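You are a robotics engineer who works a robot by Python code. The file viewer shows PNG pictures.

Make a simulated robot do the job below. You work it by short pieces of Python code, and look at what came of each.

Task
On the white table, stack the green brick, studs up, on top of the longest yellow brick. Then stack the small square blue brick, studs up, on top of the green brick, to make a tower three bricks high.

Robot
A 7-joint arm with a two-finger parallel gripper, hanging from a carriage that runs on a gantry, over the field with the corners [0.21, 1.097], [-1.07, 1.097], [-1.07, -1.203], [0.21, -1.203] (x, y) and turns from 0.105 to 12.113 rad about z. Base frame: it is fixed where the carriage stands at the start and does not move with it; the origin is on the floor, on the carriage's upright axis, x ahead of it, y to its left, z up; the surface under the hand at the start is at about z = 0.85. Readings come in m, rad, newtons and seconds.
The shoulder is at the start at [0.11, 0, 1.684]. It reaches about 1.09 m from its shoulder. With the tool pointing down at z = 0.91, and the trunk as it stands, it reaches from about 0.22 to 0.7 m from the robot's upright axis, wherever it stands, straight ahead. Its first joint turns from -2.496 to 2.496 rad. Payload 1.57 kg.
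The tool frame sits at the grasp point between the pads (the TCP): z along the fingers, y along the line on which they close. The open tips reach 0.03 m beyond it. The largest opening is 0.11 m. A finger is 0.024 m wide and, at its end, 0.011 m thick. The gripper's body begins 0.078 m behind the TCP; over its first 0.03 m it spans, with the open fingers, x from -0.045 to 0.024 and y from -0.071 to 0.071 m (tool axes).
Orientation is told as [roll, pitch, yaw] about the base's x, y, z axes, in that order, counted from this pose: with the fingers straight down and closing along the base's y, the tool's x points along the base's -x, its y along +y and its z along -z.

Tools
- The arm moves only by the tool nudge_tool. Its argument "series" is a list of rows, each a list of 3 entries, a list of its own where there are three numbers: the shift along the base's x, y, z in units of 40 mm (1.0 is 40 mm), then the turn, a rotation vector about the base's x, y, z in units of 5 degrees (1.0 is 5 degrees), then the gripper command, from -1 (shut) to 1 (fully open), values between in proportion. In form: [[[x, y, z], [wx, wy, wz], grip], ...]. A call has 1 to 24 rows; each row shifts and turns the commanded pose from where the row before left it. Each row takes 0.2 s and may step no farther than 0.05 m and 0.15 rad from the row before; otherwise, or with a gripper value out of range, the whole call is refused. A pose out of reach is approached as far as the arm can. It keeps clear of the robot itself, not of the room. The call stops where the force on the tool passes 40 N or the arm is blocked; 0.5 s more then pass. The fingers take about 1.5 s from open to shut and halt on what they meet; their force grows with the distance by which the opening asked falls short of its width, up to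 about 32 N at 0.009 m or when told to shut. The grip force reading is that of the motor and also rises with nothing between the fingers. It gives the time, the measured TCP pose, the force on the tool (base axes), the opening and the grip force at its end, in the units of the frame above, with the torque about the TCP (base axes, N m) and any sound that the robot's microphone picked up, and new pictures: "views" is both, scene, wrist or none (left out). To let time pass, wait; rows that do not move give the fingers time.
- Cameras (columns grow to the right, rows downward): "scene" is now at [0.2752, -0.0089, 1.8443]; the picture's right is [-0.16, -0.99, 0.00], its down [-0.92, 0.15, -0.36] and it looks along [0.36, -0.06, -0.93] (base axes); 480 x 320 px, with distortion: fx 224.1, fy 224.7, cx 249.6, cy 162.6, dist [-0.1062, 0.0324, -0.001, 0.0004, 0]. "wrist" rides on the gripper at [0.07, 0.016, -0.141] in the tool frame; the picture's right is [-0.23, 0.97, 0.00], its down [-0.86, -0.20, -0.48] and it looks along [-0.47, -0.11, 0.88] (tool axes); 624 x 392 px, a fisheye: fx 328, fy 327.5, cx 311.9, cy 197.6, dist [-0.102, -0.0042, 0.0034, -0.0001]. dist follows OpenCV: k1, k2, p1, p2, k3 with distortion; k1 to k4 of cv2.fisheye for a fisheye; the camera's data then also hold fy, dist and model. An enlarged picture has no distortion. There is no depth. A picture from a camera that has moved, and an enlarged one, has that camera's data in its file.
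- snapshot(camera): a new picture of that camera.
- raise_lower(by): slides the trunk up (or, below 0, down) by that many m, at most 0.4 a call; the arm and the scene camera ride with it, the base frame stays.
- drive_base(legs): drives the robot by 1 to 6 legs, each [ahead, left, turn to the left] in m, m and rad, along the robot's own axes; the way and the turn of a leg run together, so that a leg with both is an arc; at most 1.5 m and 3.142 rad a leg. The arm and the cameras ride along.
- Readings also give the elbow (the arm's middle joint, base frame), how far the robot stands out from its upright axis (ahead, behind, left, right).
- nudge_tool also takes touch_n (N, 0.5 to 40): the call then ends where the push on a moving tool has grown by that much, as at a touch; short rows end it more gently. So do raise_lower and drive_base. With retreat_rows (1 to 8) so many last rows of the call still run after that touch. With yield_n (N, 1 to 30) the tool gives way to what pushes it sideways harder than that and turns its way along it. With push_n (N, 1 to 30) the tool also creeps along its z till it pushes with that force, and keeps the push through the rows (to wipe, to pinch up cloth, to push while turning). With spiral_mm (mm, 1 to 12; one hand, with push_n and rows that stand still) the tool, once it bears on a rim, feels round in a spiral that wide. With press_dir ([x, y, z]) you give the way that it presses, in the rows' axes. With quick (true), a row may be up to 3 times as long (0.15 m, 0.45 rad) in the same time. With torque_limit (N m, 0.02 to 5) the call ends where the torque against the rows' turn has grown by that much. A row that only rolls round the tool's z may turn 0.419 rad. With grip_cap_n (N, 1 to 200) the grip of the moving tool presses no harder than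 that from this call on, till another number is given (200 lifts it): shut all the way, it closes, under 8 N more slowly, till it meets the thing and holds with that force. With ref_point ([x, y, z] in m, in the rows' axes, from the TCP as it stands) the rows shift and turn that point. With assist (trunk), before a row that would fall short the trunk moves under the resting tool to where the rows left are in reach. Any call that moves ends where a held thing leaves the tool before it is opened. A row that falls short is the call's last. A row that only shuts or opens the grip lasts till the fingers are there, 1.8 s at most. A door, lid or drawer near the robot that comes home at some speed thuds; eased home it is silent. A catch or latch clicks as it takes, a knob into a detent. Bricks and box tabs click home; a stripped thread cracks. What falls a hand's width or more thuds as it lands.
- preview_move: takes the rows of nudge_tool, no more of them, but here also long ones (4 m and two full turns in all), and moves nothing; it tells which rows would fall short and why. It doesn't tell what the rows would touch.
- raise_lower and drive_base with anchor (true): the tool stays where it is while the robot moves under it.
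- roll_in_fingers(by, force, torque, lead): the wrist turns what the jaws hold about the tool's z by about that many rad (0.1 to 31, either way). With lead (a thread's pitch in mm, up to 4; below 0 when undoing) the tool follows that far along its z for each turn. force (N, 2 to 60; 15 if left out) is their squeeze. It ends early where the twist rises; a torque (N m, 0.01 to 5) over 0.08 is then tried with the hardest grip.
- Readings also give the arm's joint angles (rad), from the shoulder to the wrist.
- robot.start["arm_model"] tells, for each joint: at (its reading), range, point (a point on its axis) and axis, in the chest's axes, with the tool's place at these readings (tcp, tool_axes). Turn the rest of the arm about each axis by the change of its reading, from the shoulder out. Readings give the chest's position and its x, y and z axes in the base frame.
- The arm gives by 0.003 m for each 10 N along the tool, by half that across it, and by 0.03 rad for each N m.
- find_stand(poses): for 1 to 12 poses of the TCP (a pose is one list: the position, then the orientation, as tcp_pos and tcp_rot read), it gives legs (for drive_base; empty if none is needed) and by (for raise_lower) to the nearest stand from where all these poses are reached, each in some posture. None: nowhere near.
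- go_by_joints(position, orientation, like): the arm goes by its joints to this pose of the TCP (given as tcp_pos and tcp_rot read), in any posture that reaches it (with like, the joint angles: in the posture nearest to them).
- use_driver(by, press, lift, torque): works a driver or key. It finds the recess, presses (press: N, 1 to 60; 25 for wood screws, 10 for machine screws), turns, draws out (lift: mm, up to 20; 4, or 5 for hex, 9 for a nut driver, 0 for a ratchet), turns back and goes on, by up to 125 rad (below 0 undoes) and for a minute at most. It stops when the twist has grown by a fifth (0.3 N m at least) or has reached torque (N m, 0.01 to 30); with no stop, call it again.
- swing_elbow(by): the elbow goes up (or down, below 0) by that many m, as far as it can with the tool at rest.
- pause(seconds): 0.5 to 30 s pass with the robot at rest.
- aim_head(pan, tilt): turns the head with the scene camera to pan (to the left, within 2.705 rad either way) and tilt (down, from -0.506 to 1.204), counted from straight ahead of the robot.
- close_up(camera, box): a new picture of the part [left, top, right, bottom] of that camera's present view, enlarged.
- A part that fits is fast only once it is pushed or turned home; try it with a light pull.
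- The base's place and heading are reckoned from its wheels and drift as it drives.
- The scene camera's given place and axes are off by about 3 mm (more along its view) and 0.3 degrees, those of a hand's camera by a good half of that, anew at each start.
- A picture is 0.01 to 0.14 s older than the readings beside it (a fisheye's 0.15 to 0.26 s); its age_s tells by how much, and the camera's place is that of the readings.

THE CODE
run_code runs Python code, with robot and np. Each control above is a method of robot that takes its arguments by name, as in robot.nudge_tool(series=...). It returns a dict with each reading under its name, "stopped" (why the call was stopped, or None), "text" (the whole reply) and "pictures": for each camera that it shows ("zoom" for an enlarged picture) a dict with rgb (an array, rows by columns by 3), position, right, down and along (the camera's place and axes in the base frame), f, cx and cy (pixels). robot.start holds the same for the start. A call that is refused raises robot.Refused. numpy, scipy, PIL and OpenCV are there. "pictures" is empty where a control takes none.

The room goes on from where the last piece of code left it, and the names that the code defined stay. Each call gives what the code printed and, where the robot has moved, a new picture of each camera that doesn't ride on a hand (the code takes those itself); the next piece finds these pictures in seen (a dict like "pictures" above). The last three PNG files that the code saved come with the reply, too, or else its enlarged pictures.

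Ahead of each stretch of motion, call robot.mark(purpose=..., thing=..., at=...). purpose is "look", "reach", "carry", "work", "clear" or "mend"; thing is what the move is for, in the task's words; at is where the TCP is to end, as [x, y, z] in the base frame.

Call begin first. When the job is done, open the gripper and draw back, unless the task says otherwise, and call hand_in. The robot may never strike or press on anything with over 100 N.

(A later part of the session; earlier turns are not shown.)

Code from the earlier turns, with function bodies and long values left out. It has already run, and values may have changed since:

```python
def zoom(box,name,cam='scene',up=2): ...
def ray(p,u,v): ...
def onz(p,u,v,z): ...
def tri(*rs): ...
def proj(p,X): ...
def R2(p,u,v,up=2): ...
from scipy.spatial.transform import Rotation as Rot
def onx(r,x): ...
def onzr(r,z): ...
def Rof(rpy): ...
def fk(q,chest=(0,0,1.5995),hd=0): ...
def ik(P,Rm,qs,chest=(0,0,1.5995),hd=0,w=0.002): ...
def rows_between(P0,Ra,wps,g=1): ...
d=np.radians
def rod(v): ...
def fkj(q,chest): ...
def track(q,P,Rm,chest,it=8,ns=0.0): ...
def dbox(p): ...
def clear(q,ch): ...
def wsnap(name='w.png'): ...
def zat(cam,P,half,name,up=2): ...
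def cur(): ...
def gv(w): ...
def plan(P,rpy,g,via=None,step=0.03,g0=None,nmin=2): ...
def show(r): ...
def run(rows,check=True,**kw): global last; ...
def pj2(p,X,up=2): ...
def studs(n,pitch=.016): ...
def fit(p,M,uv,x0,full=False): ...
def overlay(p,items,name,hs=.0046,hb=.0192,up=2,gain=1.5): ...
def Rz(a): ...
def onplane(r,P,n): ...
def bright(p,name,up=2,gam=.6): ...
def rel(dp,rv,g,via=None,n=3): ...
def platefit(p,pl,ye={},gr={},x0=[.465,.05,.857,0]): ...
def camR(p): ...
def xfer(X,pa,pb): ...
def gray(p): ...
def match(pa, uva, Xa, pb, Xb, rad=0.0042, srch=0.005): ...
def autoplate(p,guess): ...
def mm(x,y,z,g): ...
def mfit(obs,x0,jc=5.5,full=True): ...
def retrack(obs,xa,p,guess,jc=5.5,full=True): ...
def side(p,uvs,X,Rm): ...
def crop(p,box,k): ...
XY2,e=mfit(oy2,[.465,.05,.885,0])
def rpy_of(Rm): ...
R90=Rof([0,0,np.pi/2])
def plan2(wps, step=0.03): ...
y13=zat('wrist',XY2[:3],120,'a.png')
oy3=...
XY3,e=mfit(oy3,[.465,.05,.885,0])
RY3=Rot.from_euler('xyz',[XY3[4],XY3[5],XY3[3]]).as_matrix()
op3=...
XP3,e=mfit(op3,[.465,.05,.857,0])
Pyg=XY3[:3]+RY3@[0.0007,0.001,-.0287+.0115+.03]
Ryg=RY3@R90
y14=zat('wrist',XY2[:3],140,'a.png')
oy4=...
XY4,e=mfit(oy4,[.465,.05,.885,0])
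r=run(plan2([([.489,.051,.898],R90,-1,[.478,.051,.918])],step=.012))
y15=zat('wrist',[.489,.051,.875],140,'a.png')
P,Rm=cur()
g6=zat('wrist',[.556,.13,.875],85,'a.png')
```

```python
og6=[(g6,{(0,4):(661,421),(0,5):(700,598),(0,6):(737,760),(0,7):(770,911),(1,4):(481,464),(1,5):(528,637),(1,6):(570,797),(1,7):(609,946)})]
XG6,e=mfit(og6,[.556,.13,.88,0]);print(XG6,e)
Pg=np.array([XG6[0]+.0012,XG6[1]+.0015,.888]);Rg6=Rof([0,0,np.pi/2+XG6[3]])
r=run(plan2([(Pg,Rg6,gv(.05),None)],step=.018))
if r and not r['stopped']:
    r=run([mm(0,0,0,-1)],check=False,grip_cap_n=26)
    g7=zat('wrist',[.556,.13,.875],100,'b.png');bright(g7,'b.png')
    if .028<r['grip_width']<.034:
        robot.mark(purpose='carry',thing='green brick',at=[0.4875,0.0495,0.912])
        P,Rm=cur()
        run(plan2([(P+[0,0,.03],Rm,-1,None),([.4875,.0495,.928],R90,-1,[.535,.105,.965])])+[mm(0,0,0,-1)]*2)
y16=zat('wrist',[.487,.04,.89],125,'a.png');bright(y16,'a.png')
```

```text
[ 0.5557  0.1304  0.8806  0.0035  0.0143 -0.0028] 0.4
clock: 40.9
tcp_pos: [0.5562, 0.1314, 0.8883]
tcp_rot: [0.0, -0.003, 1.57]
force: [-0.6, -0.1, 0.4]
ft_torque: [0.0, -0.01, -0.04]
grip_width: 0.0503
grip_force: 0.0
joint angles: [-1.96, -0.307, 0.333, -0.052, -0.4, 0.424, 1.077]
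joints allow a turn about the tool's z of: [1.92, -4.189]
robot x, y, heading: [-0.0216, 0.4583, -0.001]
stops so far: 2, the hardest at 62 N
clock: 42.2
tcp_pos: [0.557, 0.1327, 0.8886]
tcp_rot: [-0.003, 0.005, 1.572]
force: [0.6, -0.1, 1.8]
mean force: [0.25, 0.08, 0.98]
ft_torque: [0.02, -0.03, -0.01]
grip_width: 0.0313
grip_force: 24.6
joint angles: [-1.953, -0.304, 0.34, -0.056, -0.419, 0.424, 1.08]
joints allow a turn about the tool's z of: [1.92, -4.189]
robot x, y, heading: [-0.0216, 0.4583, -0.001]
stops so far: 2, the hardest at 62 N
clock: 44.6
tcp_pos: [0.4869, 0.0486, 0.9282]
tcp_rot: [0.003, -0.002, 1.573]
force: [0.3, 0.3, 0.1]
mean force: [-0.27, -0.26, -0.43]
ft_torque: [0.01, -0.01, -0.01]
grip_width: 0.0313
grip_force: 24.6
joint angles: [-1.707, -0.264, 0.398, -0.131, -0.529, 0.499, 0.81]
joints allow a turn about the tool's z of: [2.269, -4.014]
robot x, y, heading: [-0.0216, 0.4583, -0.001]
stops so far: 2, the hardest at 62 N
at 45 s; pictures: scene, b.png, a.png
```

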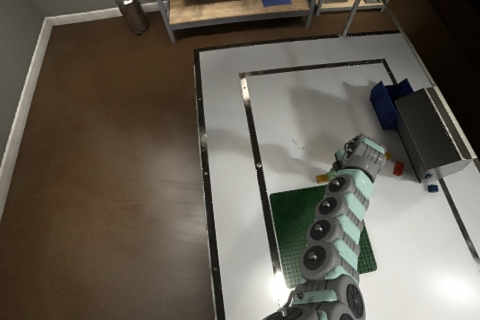

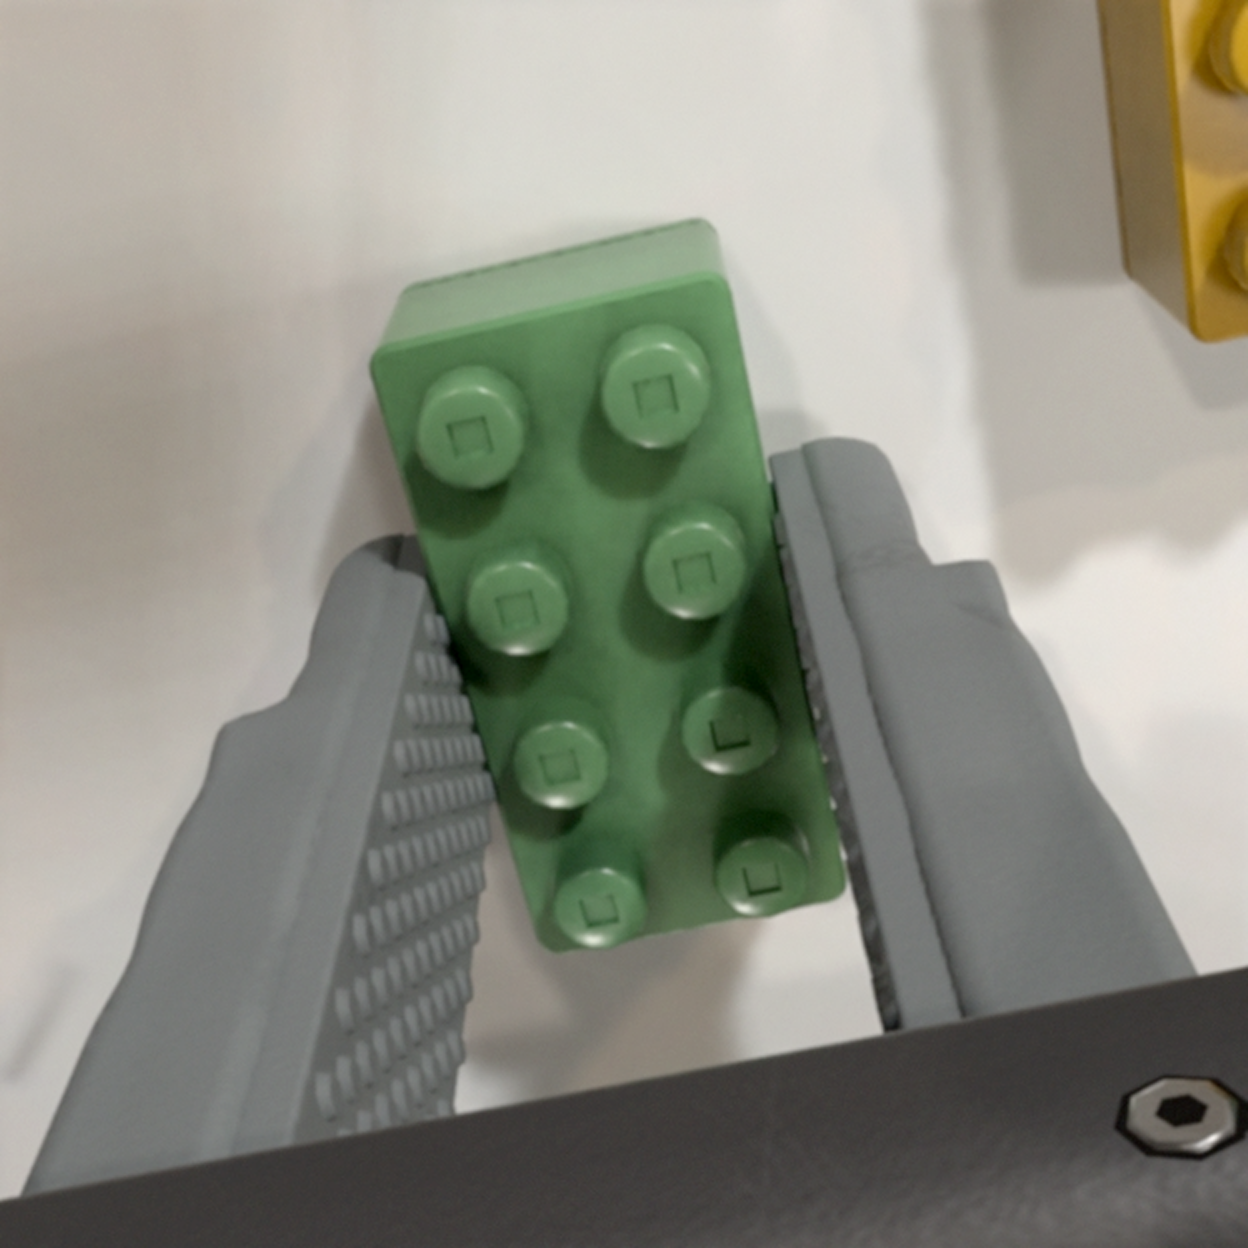

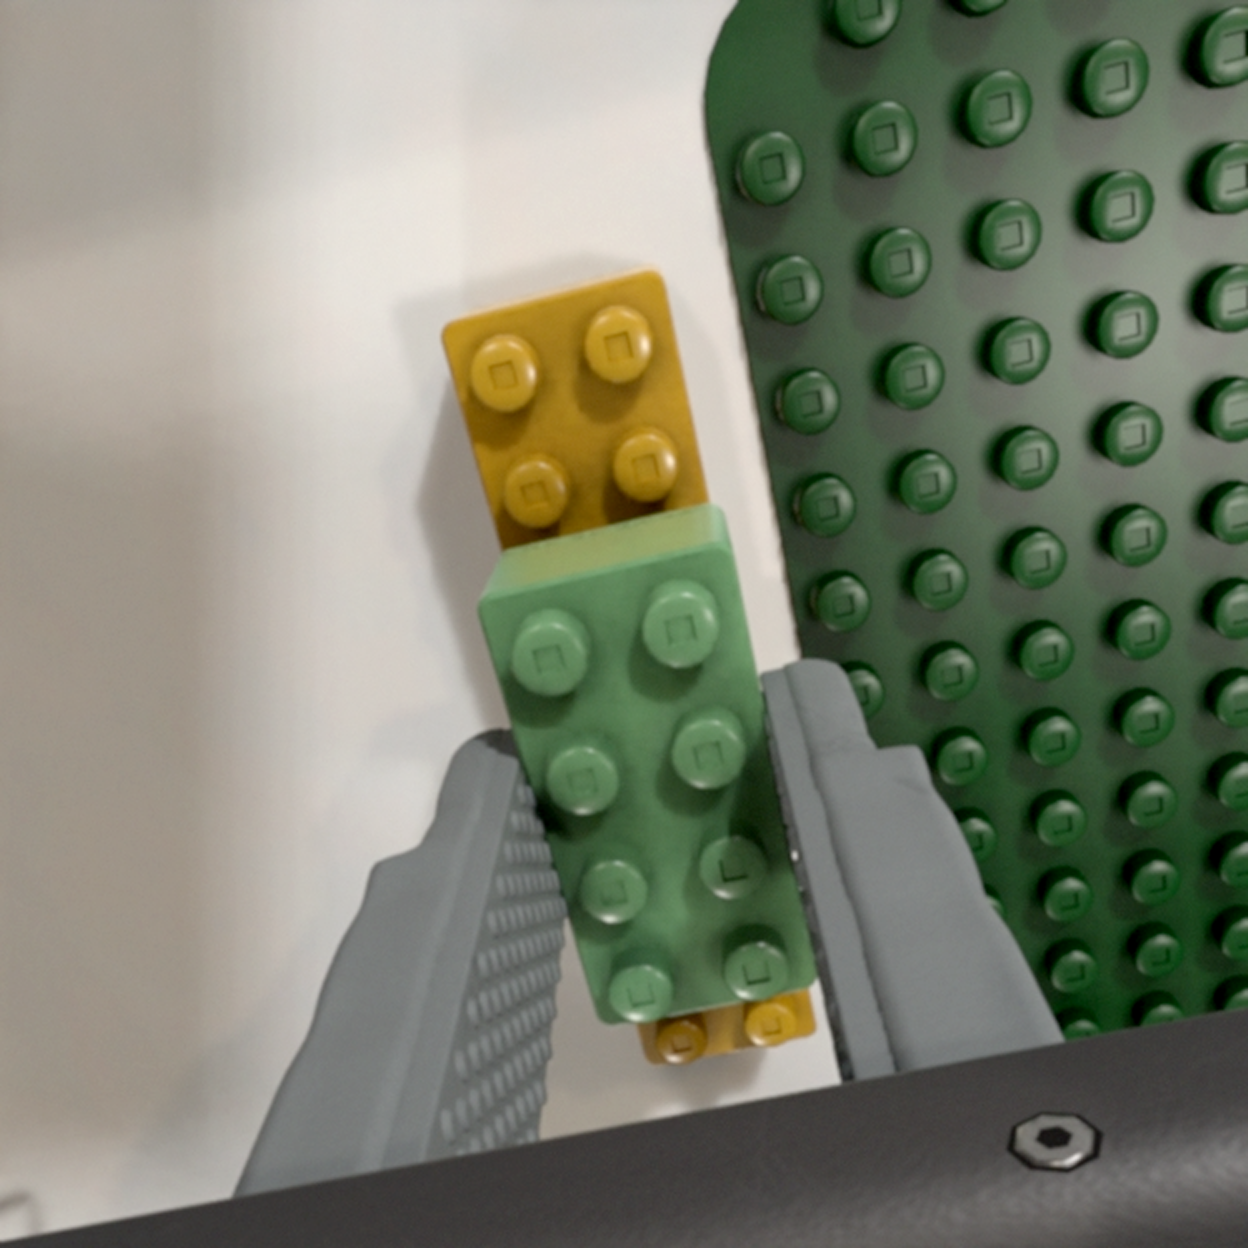

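```python
oy16=[(y16,{(0,2):(619,346),(0,3):(646,467),(1,2):(503,375),(1,3):(535,494),(0,9):(771,1026),(1,9):(681,1043)})]
og16=[(y16,{(0,4):(681,629),(0,5):(708,755),(0,6):(733,868),(0,7):(756,973),(1,4):(548,659),(1,5):(582,781),(1,6):(612,893),(1,7):(640,994)})]
for f in (True,False):
    a,e=mfit(oy16,[.487,.05,.88,0],full=f);b,e2=mfit(og16,[.487,.05,.92,0],full=f);print(a,e,b,e2,(b-a)*1000)
XY16=mfit(oy16,[.487,.05,.88,0])[0];XG16=mfit(og16,[.487,.05,.92,0])[0]
```

```text
[ 0.4866  0.0496  0.8802 -0.0028 -0.0065  0.0004] 0.24 [ 0.4853  0.0456  0.9199 -0.0067 -0.      0.0073] 0.34 [-1.3644 -3.9849 39.7473 -3.9026  6.408   6.8503]
[ 0.4867  0.0497  0.8797 -0.0023] 0.3 [ 0.4853  0.0456  0.9199 -0.0071] 0.36 [-1.403  -4.0627 40.1867 -4.8612]
at 45 s; pictures: none, as the robot has not moved
```

```python
run(rel([.0014,.004,-.0088],[0,0,.004],-1,n=2)+[mm(0,0,0,-1)]*2,check=False)
def check_g(name='a.png'):
    p=zat('wrist',[.487,.04,.89],125,name);bright(p,name)
    (a,e),n=retrack(oy16,XY16,p,XY16,full=False);(b,e2),n2=retrack(og16,XG16,p,xfer(XG16[:3],y16,p),full=False)
    print(a,e,n,b,e2,n2,'diff',(b-a)*1000,'slip',(b[:3]-xfer(XG16[:3],y16,p))*1000);return p,a,b
y17,a,b=check_g()
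```

```text
clock: 45.6
tcp_pos: [0.4891, 0.0527, 0.919]
tcp_rot: [0.002, -0.003, 1.578]
force: [0.6, 0.5, -1.5]
mean force: [0.13, 0.06, 0.2]
ft_torque: [0.0, -0.01, 0.0]
grip_width: 0.0313
grip_force: 25.2
joint angles: [-1.714, -0.267, 0.393, -0.119, -0.518, 0.489, 0.822]
joints allow a turn about the tool's z of: [2.269, -4.014]
robot x, y, heading: [-0.0216, 0.4583, -0.001]
stops so far: 2, the hardest at 62 N
[0.4875 0.0499 0.8802 0.0001] 0.57 6 [ 0.4872  0.0504  0.9118 -0.0001] 0.42 8 diff [-0.337   0.4668 31.6124 -0.2179] slip [-0.0183 -0.1087  0.1973]
at 46 s; pictures: scene, a.png
```

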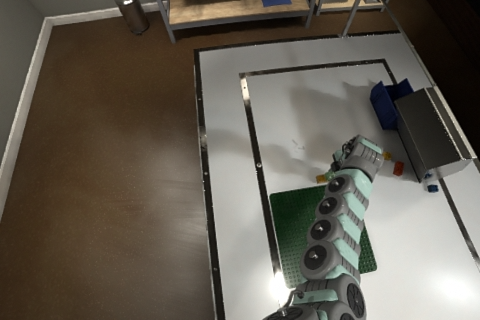

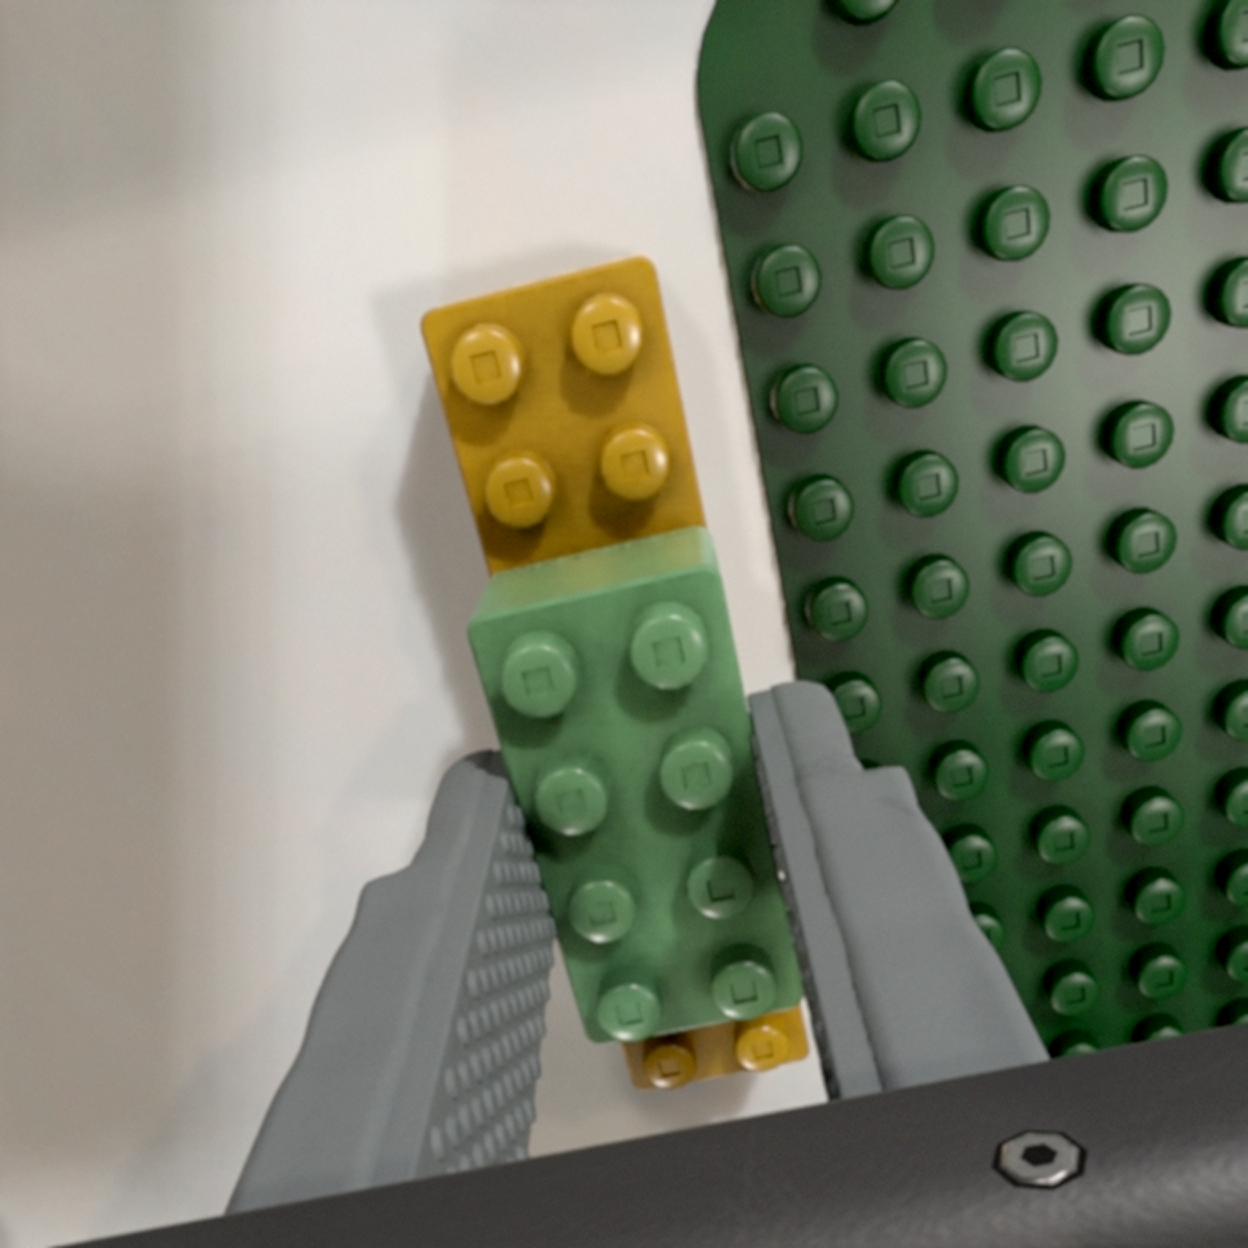

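```python
robot.mark(purpose='work',thing='green brick on the longest yellow brick',at=[0.489,0.0525,0.9115])
last=robot.nudge_tool(series=[mm(0,0,0,-1)]*4,push_n=25,spiral_mm=2);print(last['text'])
y18,a,b=check_g()
```

```text
clock: 63.1
tcp_pos: [0.4884, 0.0545, 0.9122]
tcp_rot: [-0.001, 0.0, 1.585]
force: [-1.1, -0.2, 9.0]
mean force: [-0.32, 0.23, 7.37]
ft_torque: [-0.17, 0.08, 0.0]
grip_width: 0.0313
grip_force: 24.6
joint angles: [-1.662, -0.283, 0.412, -0.082, -0.515, 0.461, 0.866]
elbow: [0.3316, 0.1862, 1.2646]
joints allow a turn about the tool's z of: [2.094, -4.014]
the tool went since the first touch: [0.0001, 0.0015, -0.0026]
trunk travel left (down, up): [-0.497, 0.098]
robot x, y, heading: [-0.0216, 0.4583, -0.001]
stands out: [0.574, 0.14, 0.1, 0.504]
chest position: [-0.0205, 0.4593, 1.5588]
chest axes: [[1.0, 0.0031, 0.0004], [-0.0031, 1.0, -0.0005], [-0.0004, 0.0005, 1.0]]
head pan, tilt: [-0.159, 1.201]
stops so far: 2, the hardest at 62 N
[0.488  0.0516 0.8802 0.0094] 0.0 6 [0.4881 0.0513 0.9046 0.0075] 0.4 8 diff [ 0.0128 -0.2798 24.4166 -1.8944] slip [0.0478 0.184  0.0943]
at 63 s; pictures: scene, a.png
```

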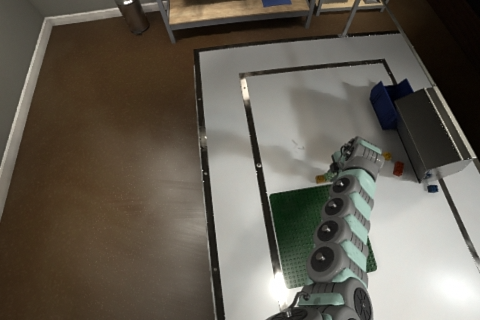

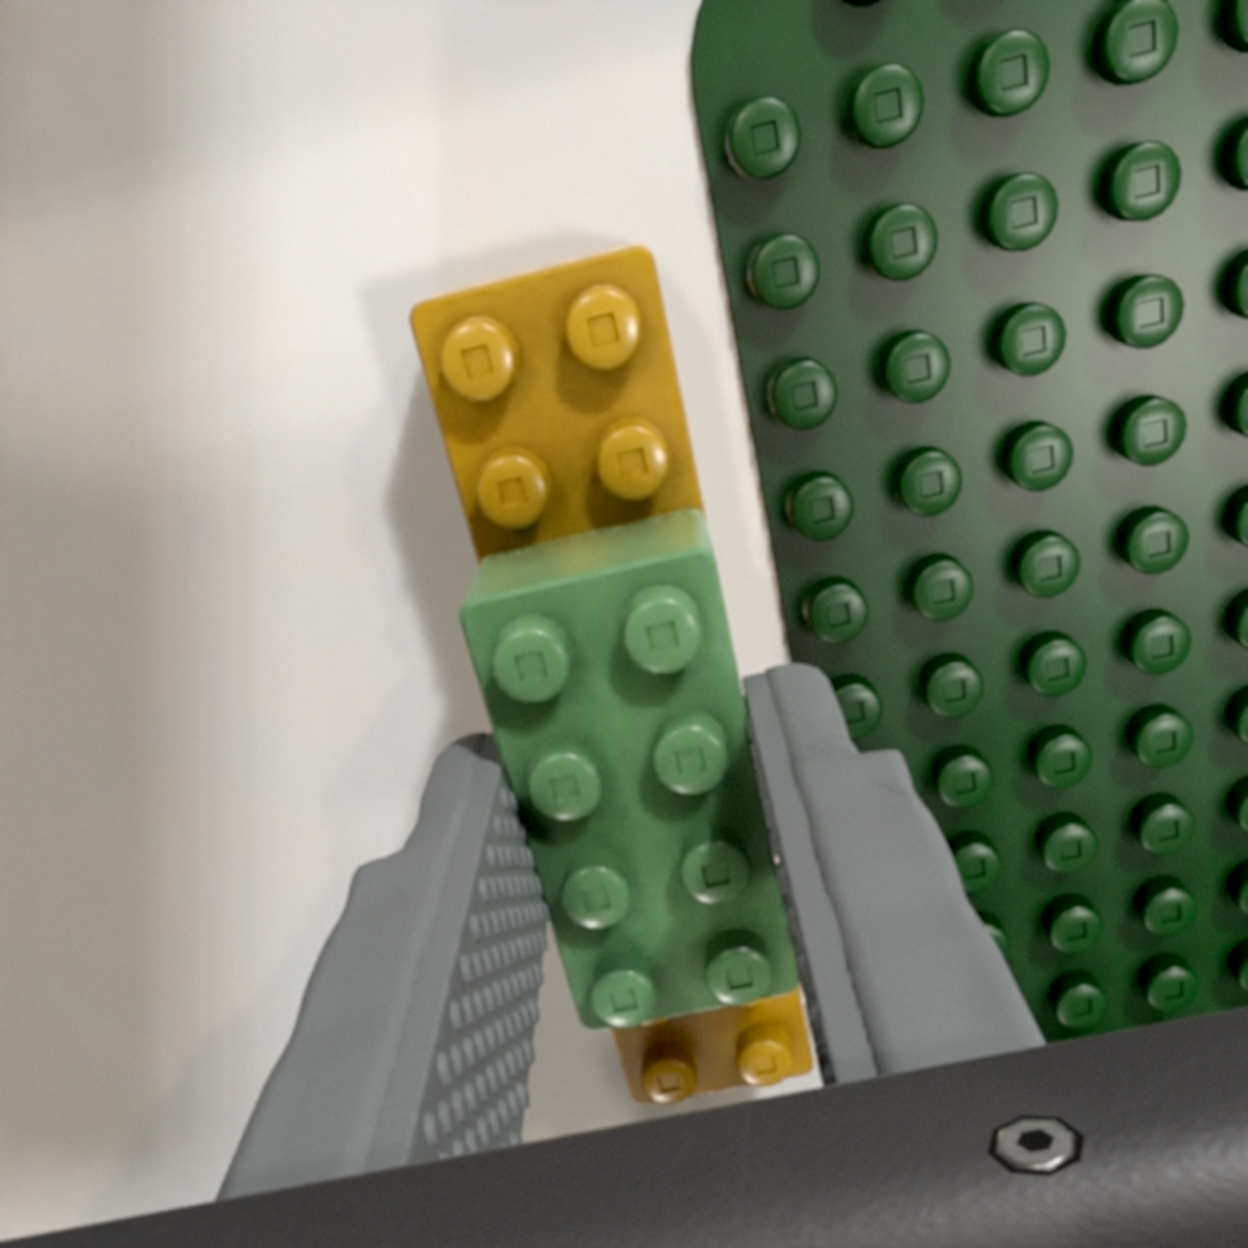

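```python
last=robot.nudge_tool(series=[mm(0,0,0,-1)]*7,push_n=26);print(last['text'])
y19,a,b=check_g()
```

```text
clock: 64.7
tcp_pos: [0.4896, 0.0545, 0.912]
tcp_rot: [0.0, -0.002, 1.571]
force: [-5.0, 2.6, 24.7]
mean force: [-4.77, 2.22, 23.41]
ft_torque: [0.02, 0.12, 0.13]
grip_width: 0.0313
grip_force: 25.5
joint angles: [-1.674, -0.284, 0.405, -0.08, -0.508, 0.459, 0.88]
elbow: [0.3323, 0.1834, 1.2646]
joints allow a turn about the tool's z of: [2.094, -4.014]
trunk travel left (down, up): [-0.497, 0.098]
robot x, y, heading: [-0.0216, 0.4583, -0.001]
stands out: [0.575, 0.14, 0.1, 0.504]
chest position: [-0.0204, 0.4592, 1.5589]
chest axes: [[1.0, 0.0031, 0.0006], [-0.0031, 1.0, -0.0007], [-0.0006, 0.0007, 1.0]]
head pan, tilt: [-0.159, 1.201]
stops so far: 2, the hardest at 62 N
[0.4869 0.0511 0.8793 0.004 ] 0.46 6 [0.487  0.051  0.9037 0.0002] 0.57 8 diff [ 0.0888 -0.1184 24.4067 -3.7463] slip [0.0716 0.4697 0.9572]
at 65 s; pictures: scene, a.png
```

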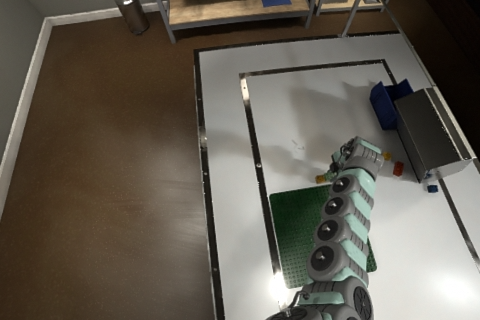

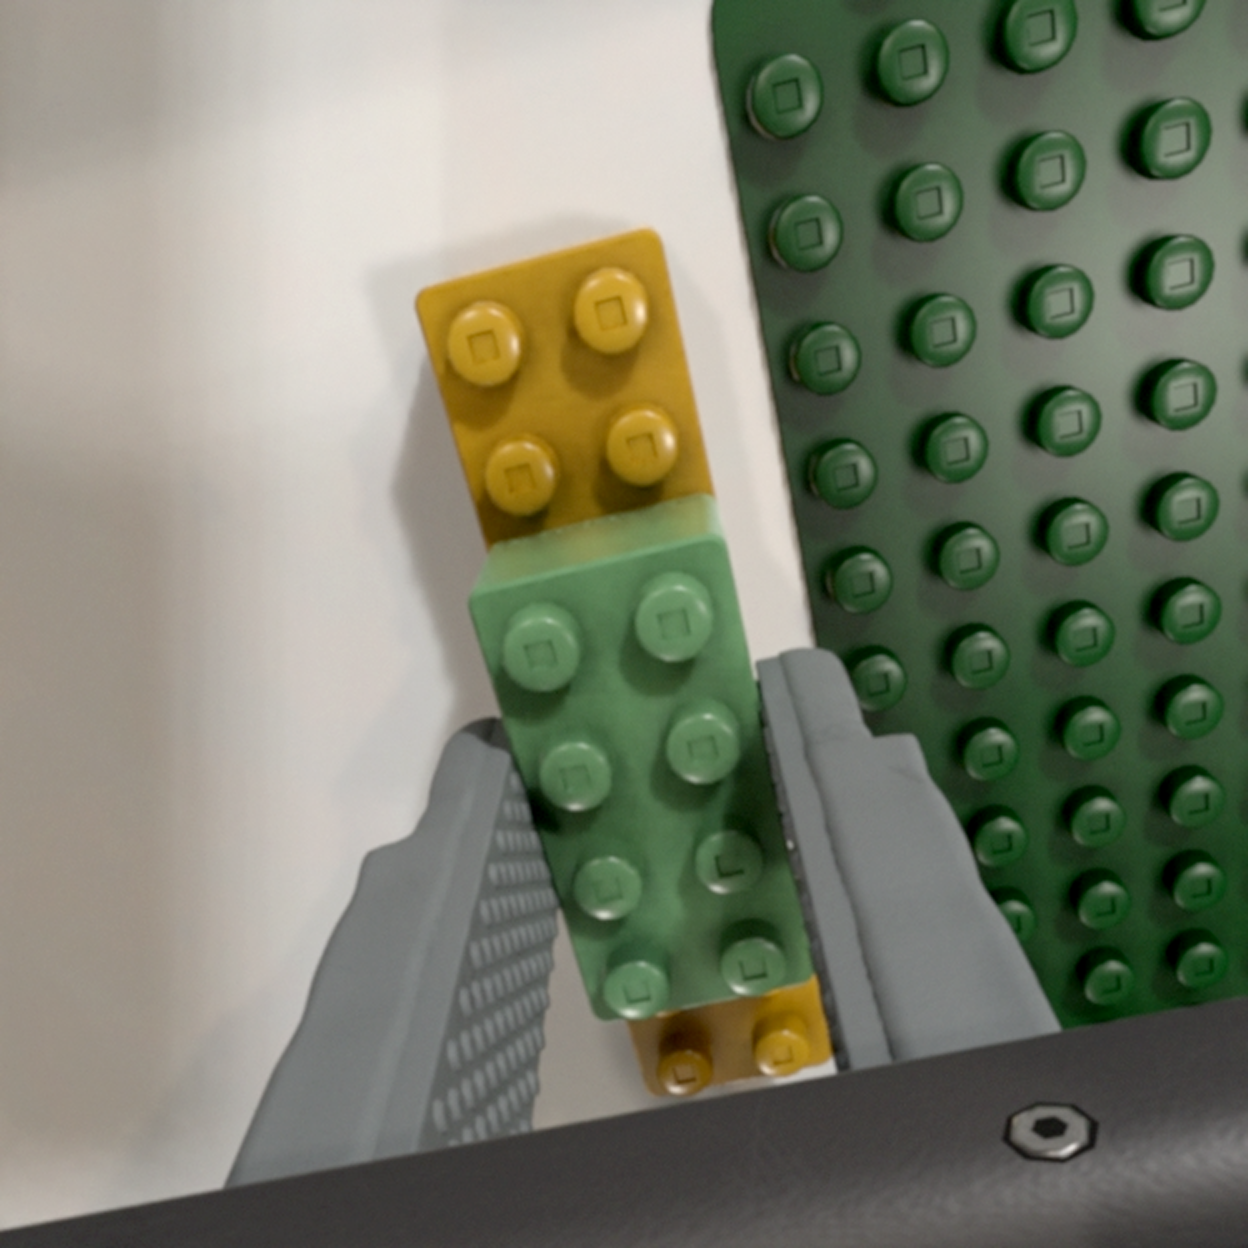

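```python
robot.mark(purpose='work',thing='green brick (light pull to check the fit)',at=[0.489,0.0545,0.917])
last=robot.nudge_tool(series=[mm(0,0,2,-1)]*5+[mm(0,0,0,-1)]*3);print(last['text'])
y20,a,b=check_g()
```

```text
clock: 66.4
tcp_pos: [0.4886, 0.0549, 0.9115]
tcp_rot: [-0.001, 0.0, 1.567]
force: [0.3, 0.1, -0.4]
mean force: [0.19, 0.17, -0.47]
ft_torque: [-0.01, 0.02, 0.0]
grip_width: 0.0313
grip_force: 24.9
joint angles: [-1.66, -0.278, 0.414, -0.086, -0.524, 0.463, 0.876]
elbow: [0.3335, 0.187, 1.2627]
joints allow a turn about the tool's z of: [2.094, -4.014]
trunk travel left (down, up): [-0.497, 0.098]
robot x, y, heading: [-0.0216, 0.4583, -0.001]
stands out: [0.573, 0.14, 0.1, 0.503]
chest position: [-0.0208, 0.4597, 1.5588]
chest axes: [[1.0, 0.0031, 0.0], [-0.0031, 1.0, 0.0], [0.0, 0.0, 1.0]]
head pan, tilt: [-0.159, 1.201]
stops so far: 2, the hardest at 62 N
[ 0.4861  0.0517  0.8825 -0.    ] 0.31 6 [ 0.4861  0.0516  0.9068 -0.0012] 0.57 8 diff [ 0.0394 -0.1232 24.3602 -1.1653] slip [0.0693 0.4675 1.283 ]
at 66 s; pictures: scene, a.png
```

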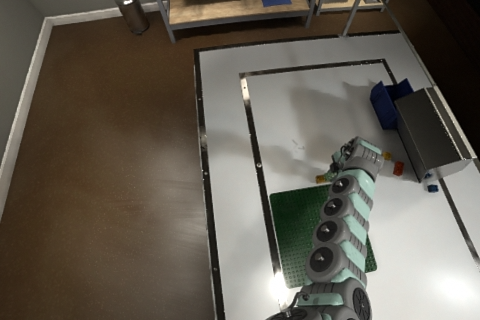

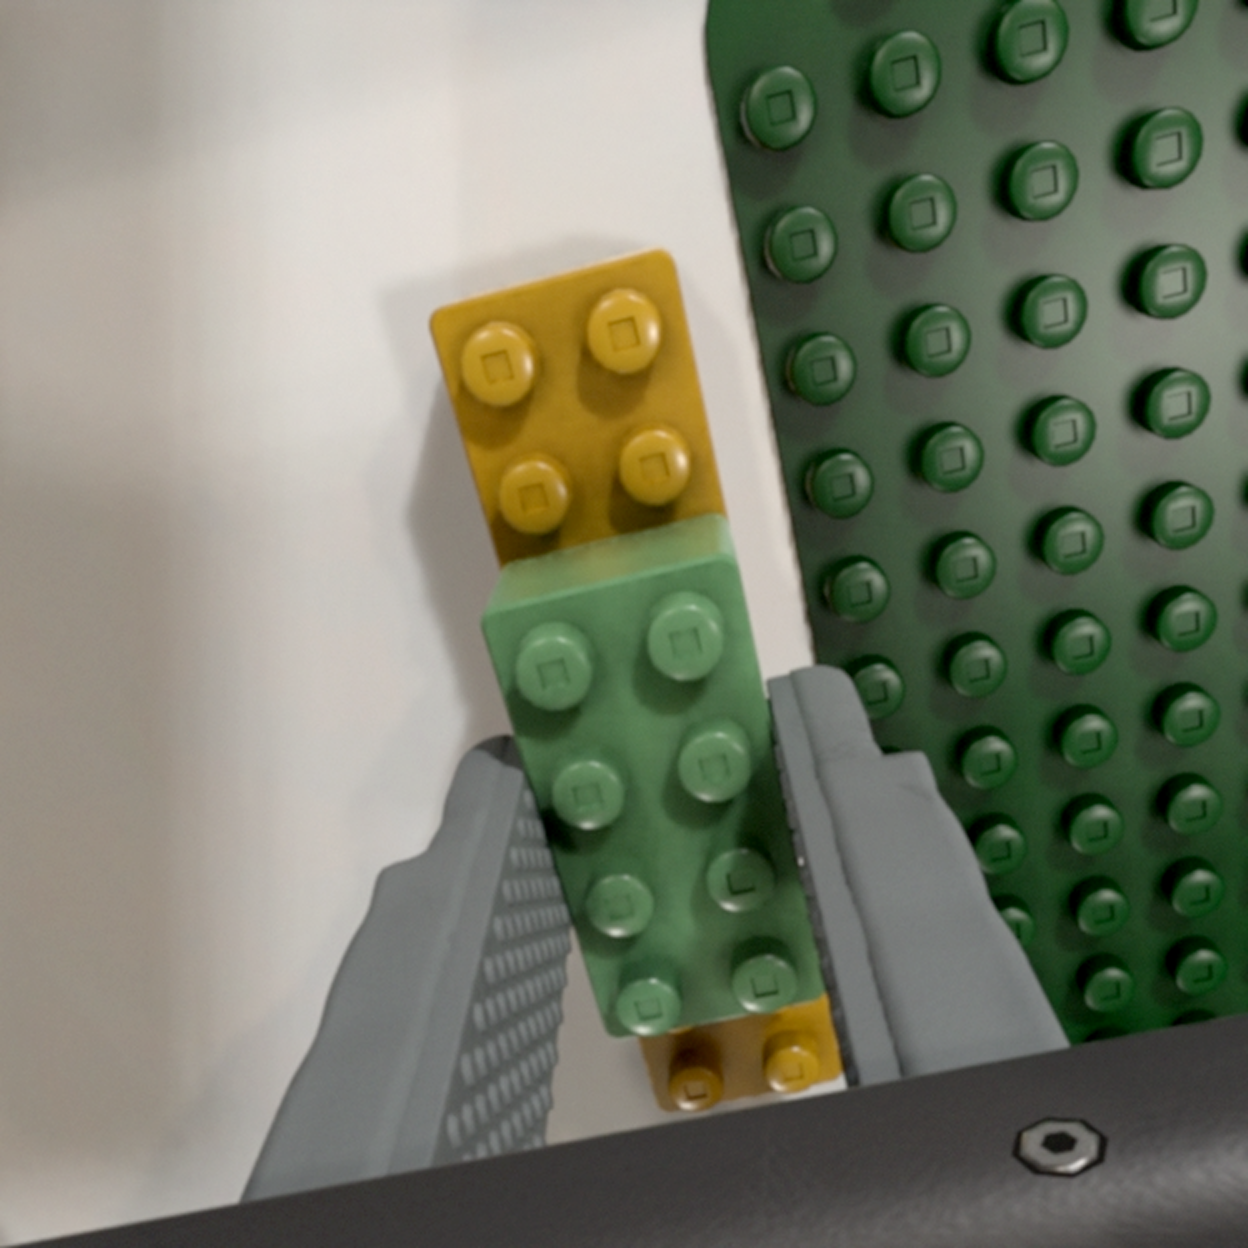

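```python
last=robot.nudge_tool(series=[mm(0,0,2.5,-1)]*2+[mm(0,0,0,-1)]*3);show(last)
y21,a,b=check_g()
s8=zat('scene',[0.487,0.07,0.885],20,'b.png');bright(s8,'b.png')
```

```text
clock: 67.5
tcp_pos: [0.4876, 0.0562, 0.9168]
tcp_rot: [-0.001, 0.0, 1.567]
force: [-0.5, -0.4, 0.1]
mean force: [0.55, -0.09, -0.47]
ft_torque: [0.06, 0.02, 0.02]
grip_width: 0.0313
grip_force: 24.4
joint angles: [-1.642, -0.271, 0.426, -0.094, -0.552, 0.471, 0.866]
joints allow a turn about the tool's z of: [2.094, -4.014]
robot x, y, heading: [-0.0216, 0.4583, -0.001]
stops so far: 2, the hardest at 62 N
[ 0.4856  0.0541  0.8854 -0.0026] 0.31 4 [ 0.4857  0.0541  0.9089 -0.0015] 0.55 8 diff [ 0.0863 -0.0618 23.4877  1.0898] slip [0.0696 0.4312 1.3195]
at 68 s; pictures: scene, a.png, b.png
```

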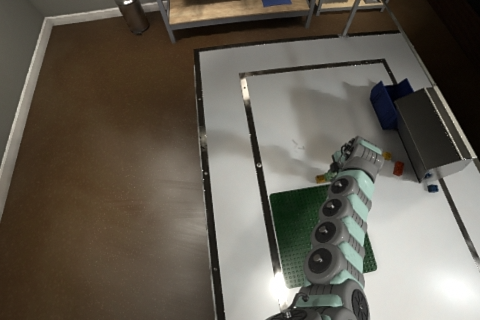

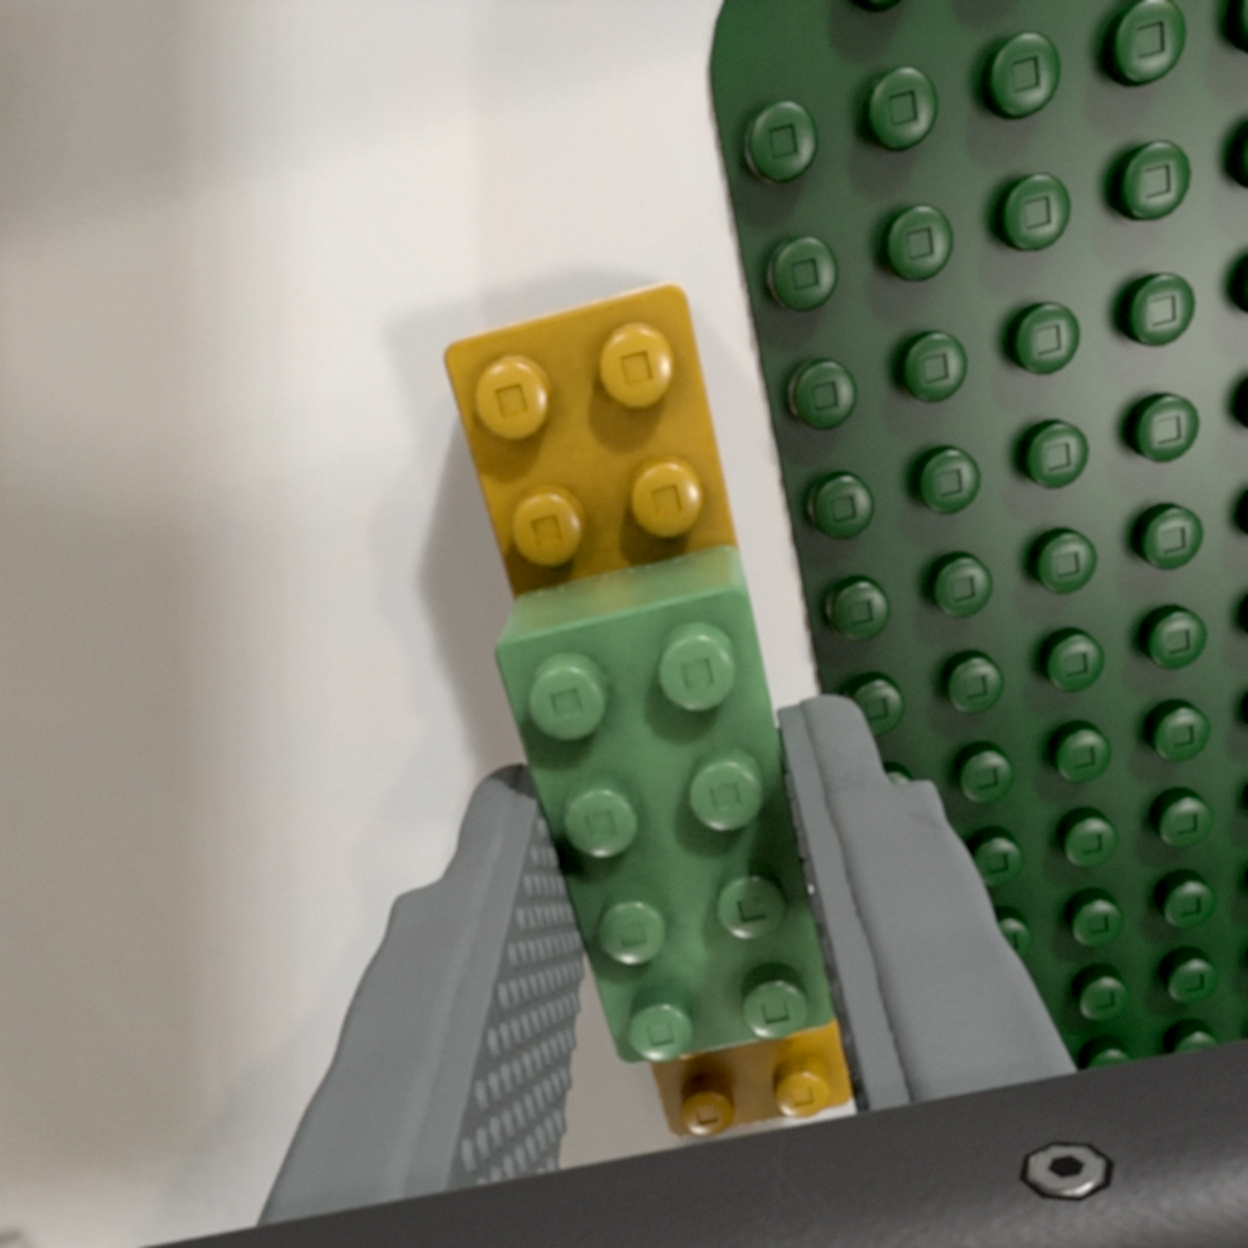

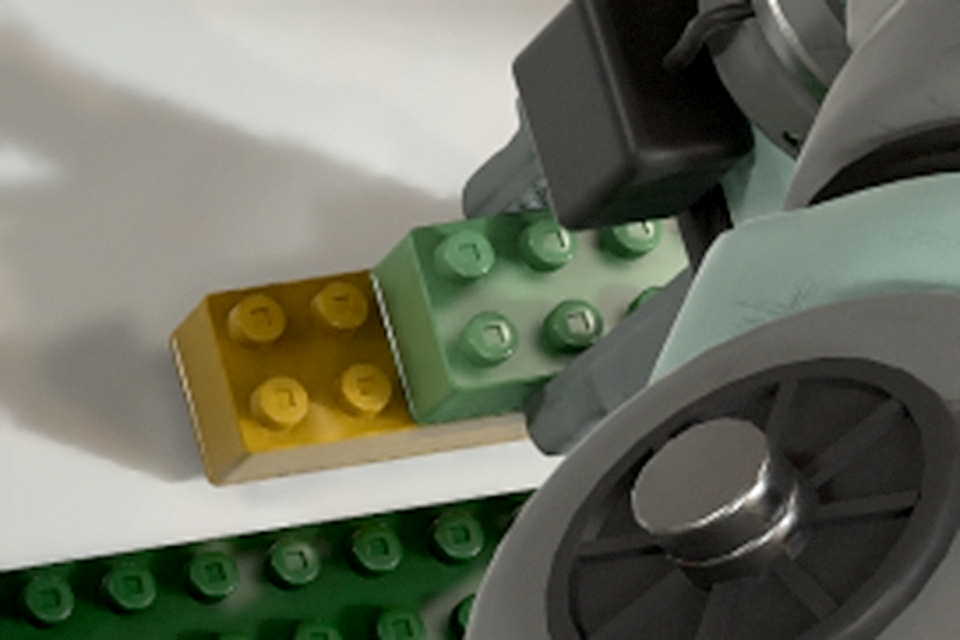

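```python
robot.mark(purpose='carry',thing='green brick on the longest yellow brick',at=[0.488,0.055,0.911])
r=run([mm(0,0,-2,-1)]*4,check=False,touch_n=3)
Rb=Rof([0,-d(21),-.22])
P,Rm=cur()
for px,py in [(.45,0),(.46,-.01),(.45,-.03)]:
    sh=np.array([.31-px,-.41-py,0])
    seq=[(P+[0,0,.035],Rm),([px,py,.965],Rb),(np.array([.335,-.41,.935])-sh,Rb),(np.array([.351,-.412,.891])-sh,Rb),(np.array([.32,-.41,.965])-sh,Rof([0,-d(21),0])),(np.array([.345,-.41,.935])-sh,Rof([0,-d(21),0]))]
    print(px,py,robot.preview_move(series=rows_between(P,Rm,seq,0))['text'])
```

```text
clock: 69.0
tcp_pos: [0.4867, 0.0568, 0.911]
tcp_rot: [-0.001, 0.0, 1.567]
force: [0.3, 0.0, 0.8]
ft_torque: [0.0, -0.02, 0.0]
grip_width: 0.0313
grip_force: 24.8
joint angles: [-1.656, -0.278, 0.414, -0.086, -0.529, 0.463, 0.876]
joints allow a turn about the tool's z of: [2.094, -4.014]
robot x, y, heading: [-0.0216, 0.4583, -0.001]
stops so far: 2, the hardest at 62 N
stopped in row 4: the force on the tool changed by as much as was asked; the commanded pose now lies on the row's line, as far along as the tool got
0.45 0 every row is in reach
0.46 -0.01 every row is in reach
0.45 -0.03 every row is in reach
at 69 s; pictures: scene
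```

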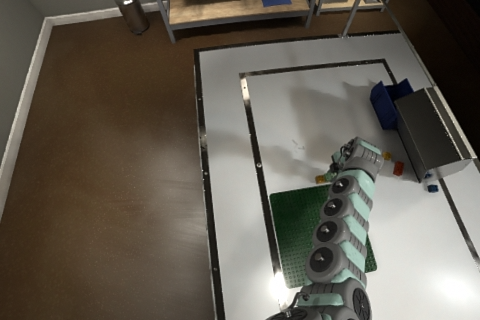

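```python
robot.mark(purpose='clear',thing='green brick',at=[0.45,0.0,0.965])
run([mm(0,0,0,gv(.056))],check=False)
P,Rm=cur()
rows=plan2([(P+[0,0,.036],Rm,gv(.056),None),([.45,0,.965],Rb,gv(.056),[.478,.045,.975])]);print(len(rows))
run(rows)
w=wsnap()
t1=zat('wrist',[.486,.055,.885],110,'a.png');bright(t1,'a.png')
q=np.array(last['joint angles']);ch=np.array(last['chest position'])
for legs in ([(-.14,-.11),(0,-.30)],[(-.13,-.15),(-.01,-.26)],[(-.14,-.41)]):
    c=ch.copy();m=[]
    for l in legs:
        for s in np.linspace(0,1,25): m.append(clear(q,c+s*np.r_[l,0])[:2])
        c+=np.r_[l,0]
    print(legs,np.min(m,0))
```

```text
clock: 69.8
tcp_pos: [0.4867, 0.0568, 0.9109]
tcp_rot: [-0.001, 0.0, 1.567]
force: [-0.6, -1.5, 0.2]
mean force: [0.14, -0.35, 0.2]
ft_torque: [-0.01, 0.01, -0.03]
grip_width: 0.0561
grip_force: 0.0
joint angles: [-1.656, -0.278, 0.414, -0.086, -0.529, 0.463, 0.876]
joints allow a turn about the tool's z of: [2.094, -4.014]
robot x, y, heading: [-0.0216, 0.4583, -0.001]
stops so far: 2, the hardest at 62 N
18
clock: 73.8
tcp_pos: [0.451, -0.0018, 0.9659]
tcp_rot: [0.003, -0.369, -0.221]
force: [0.6, 0.6, 0.8]
ft_torque: [-0.01, 0.02, -0.02]
grip_width: 0.0561
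grip_force: 0.0
joint angles: [-1.365, -0.12, 0.534, -0.257, -0.639, 0.489, 2.058]
joints allow a turn about the tool's z of: [0.873, -5.061]
robot x, y, heading: [-0.0216, 0.4583, -0.001]
stops so far: 2, the hardest at 62 N
[(-0.14, -0.11), (0, -0.3)] [0.0329 0.06  ]
[(-0.13, -0.15), (-0.01, -0.26)] [0.0327 0.0525]
[(-0.14, -0.41)] [ 0.    -0.011]
at 74 s; pictures: scene, w.png, a.png
```

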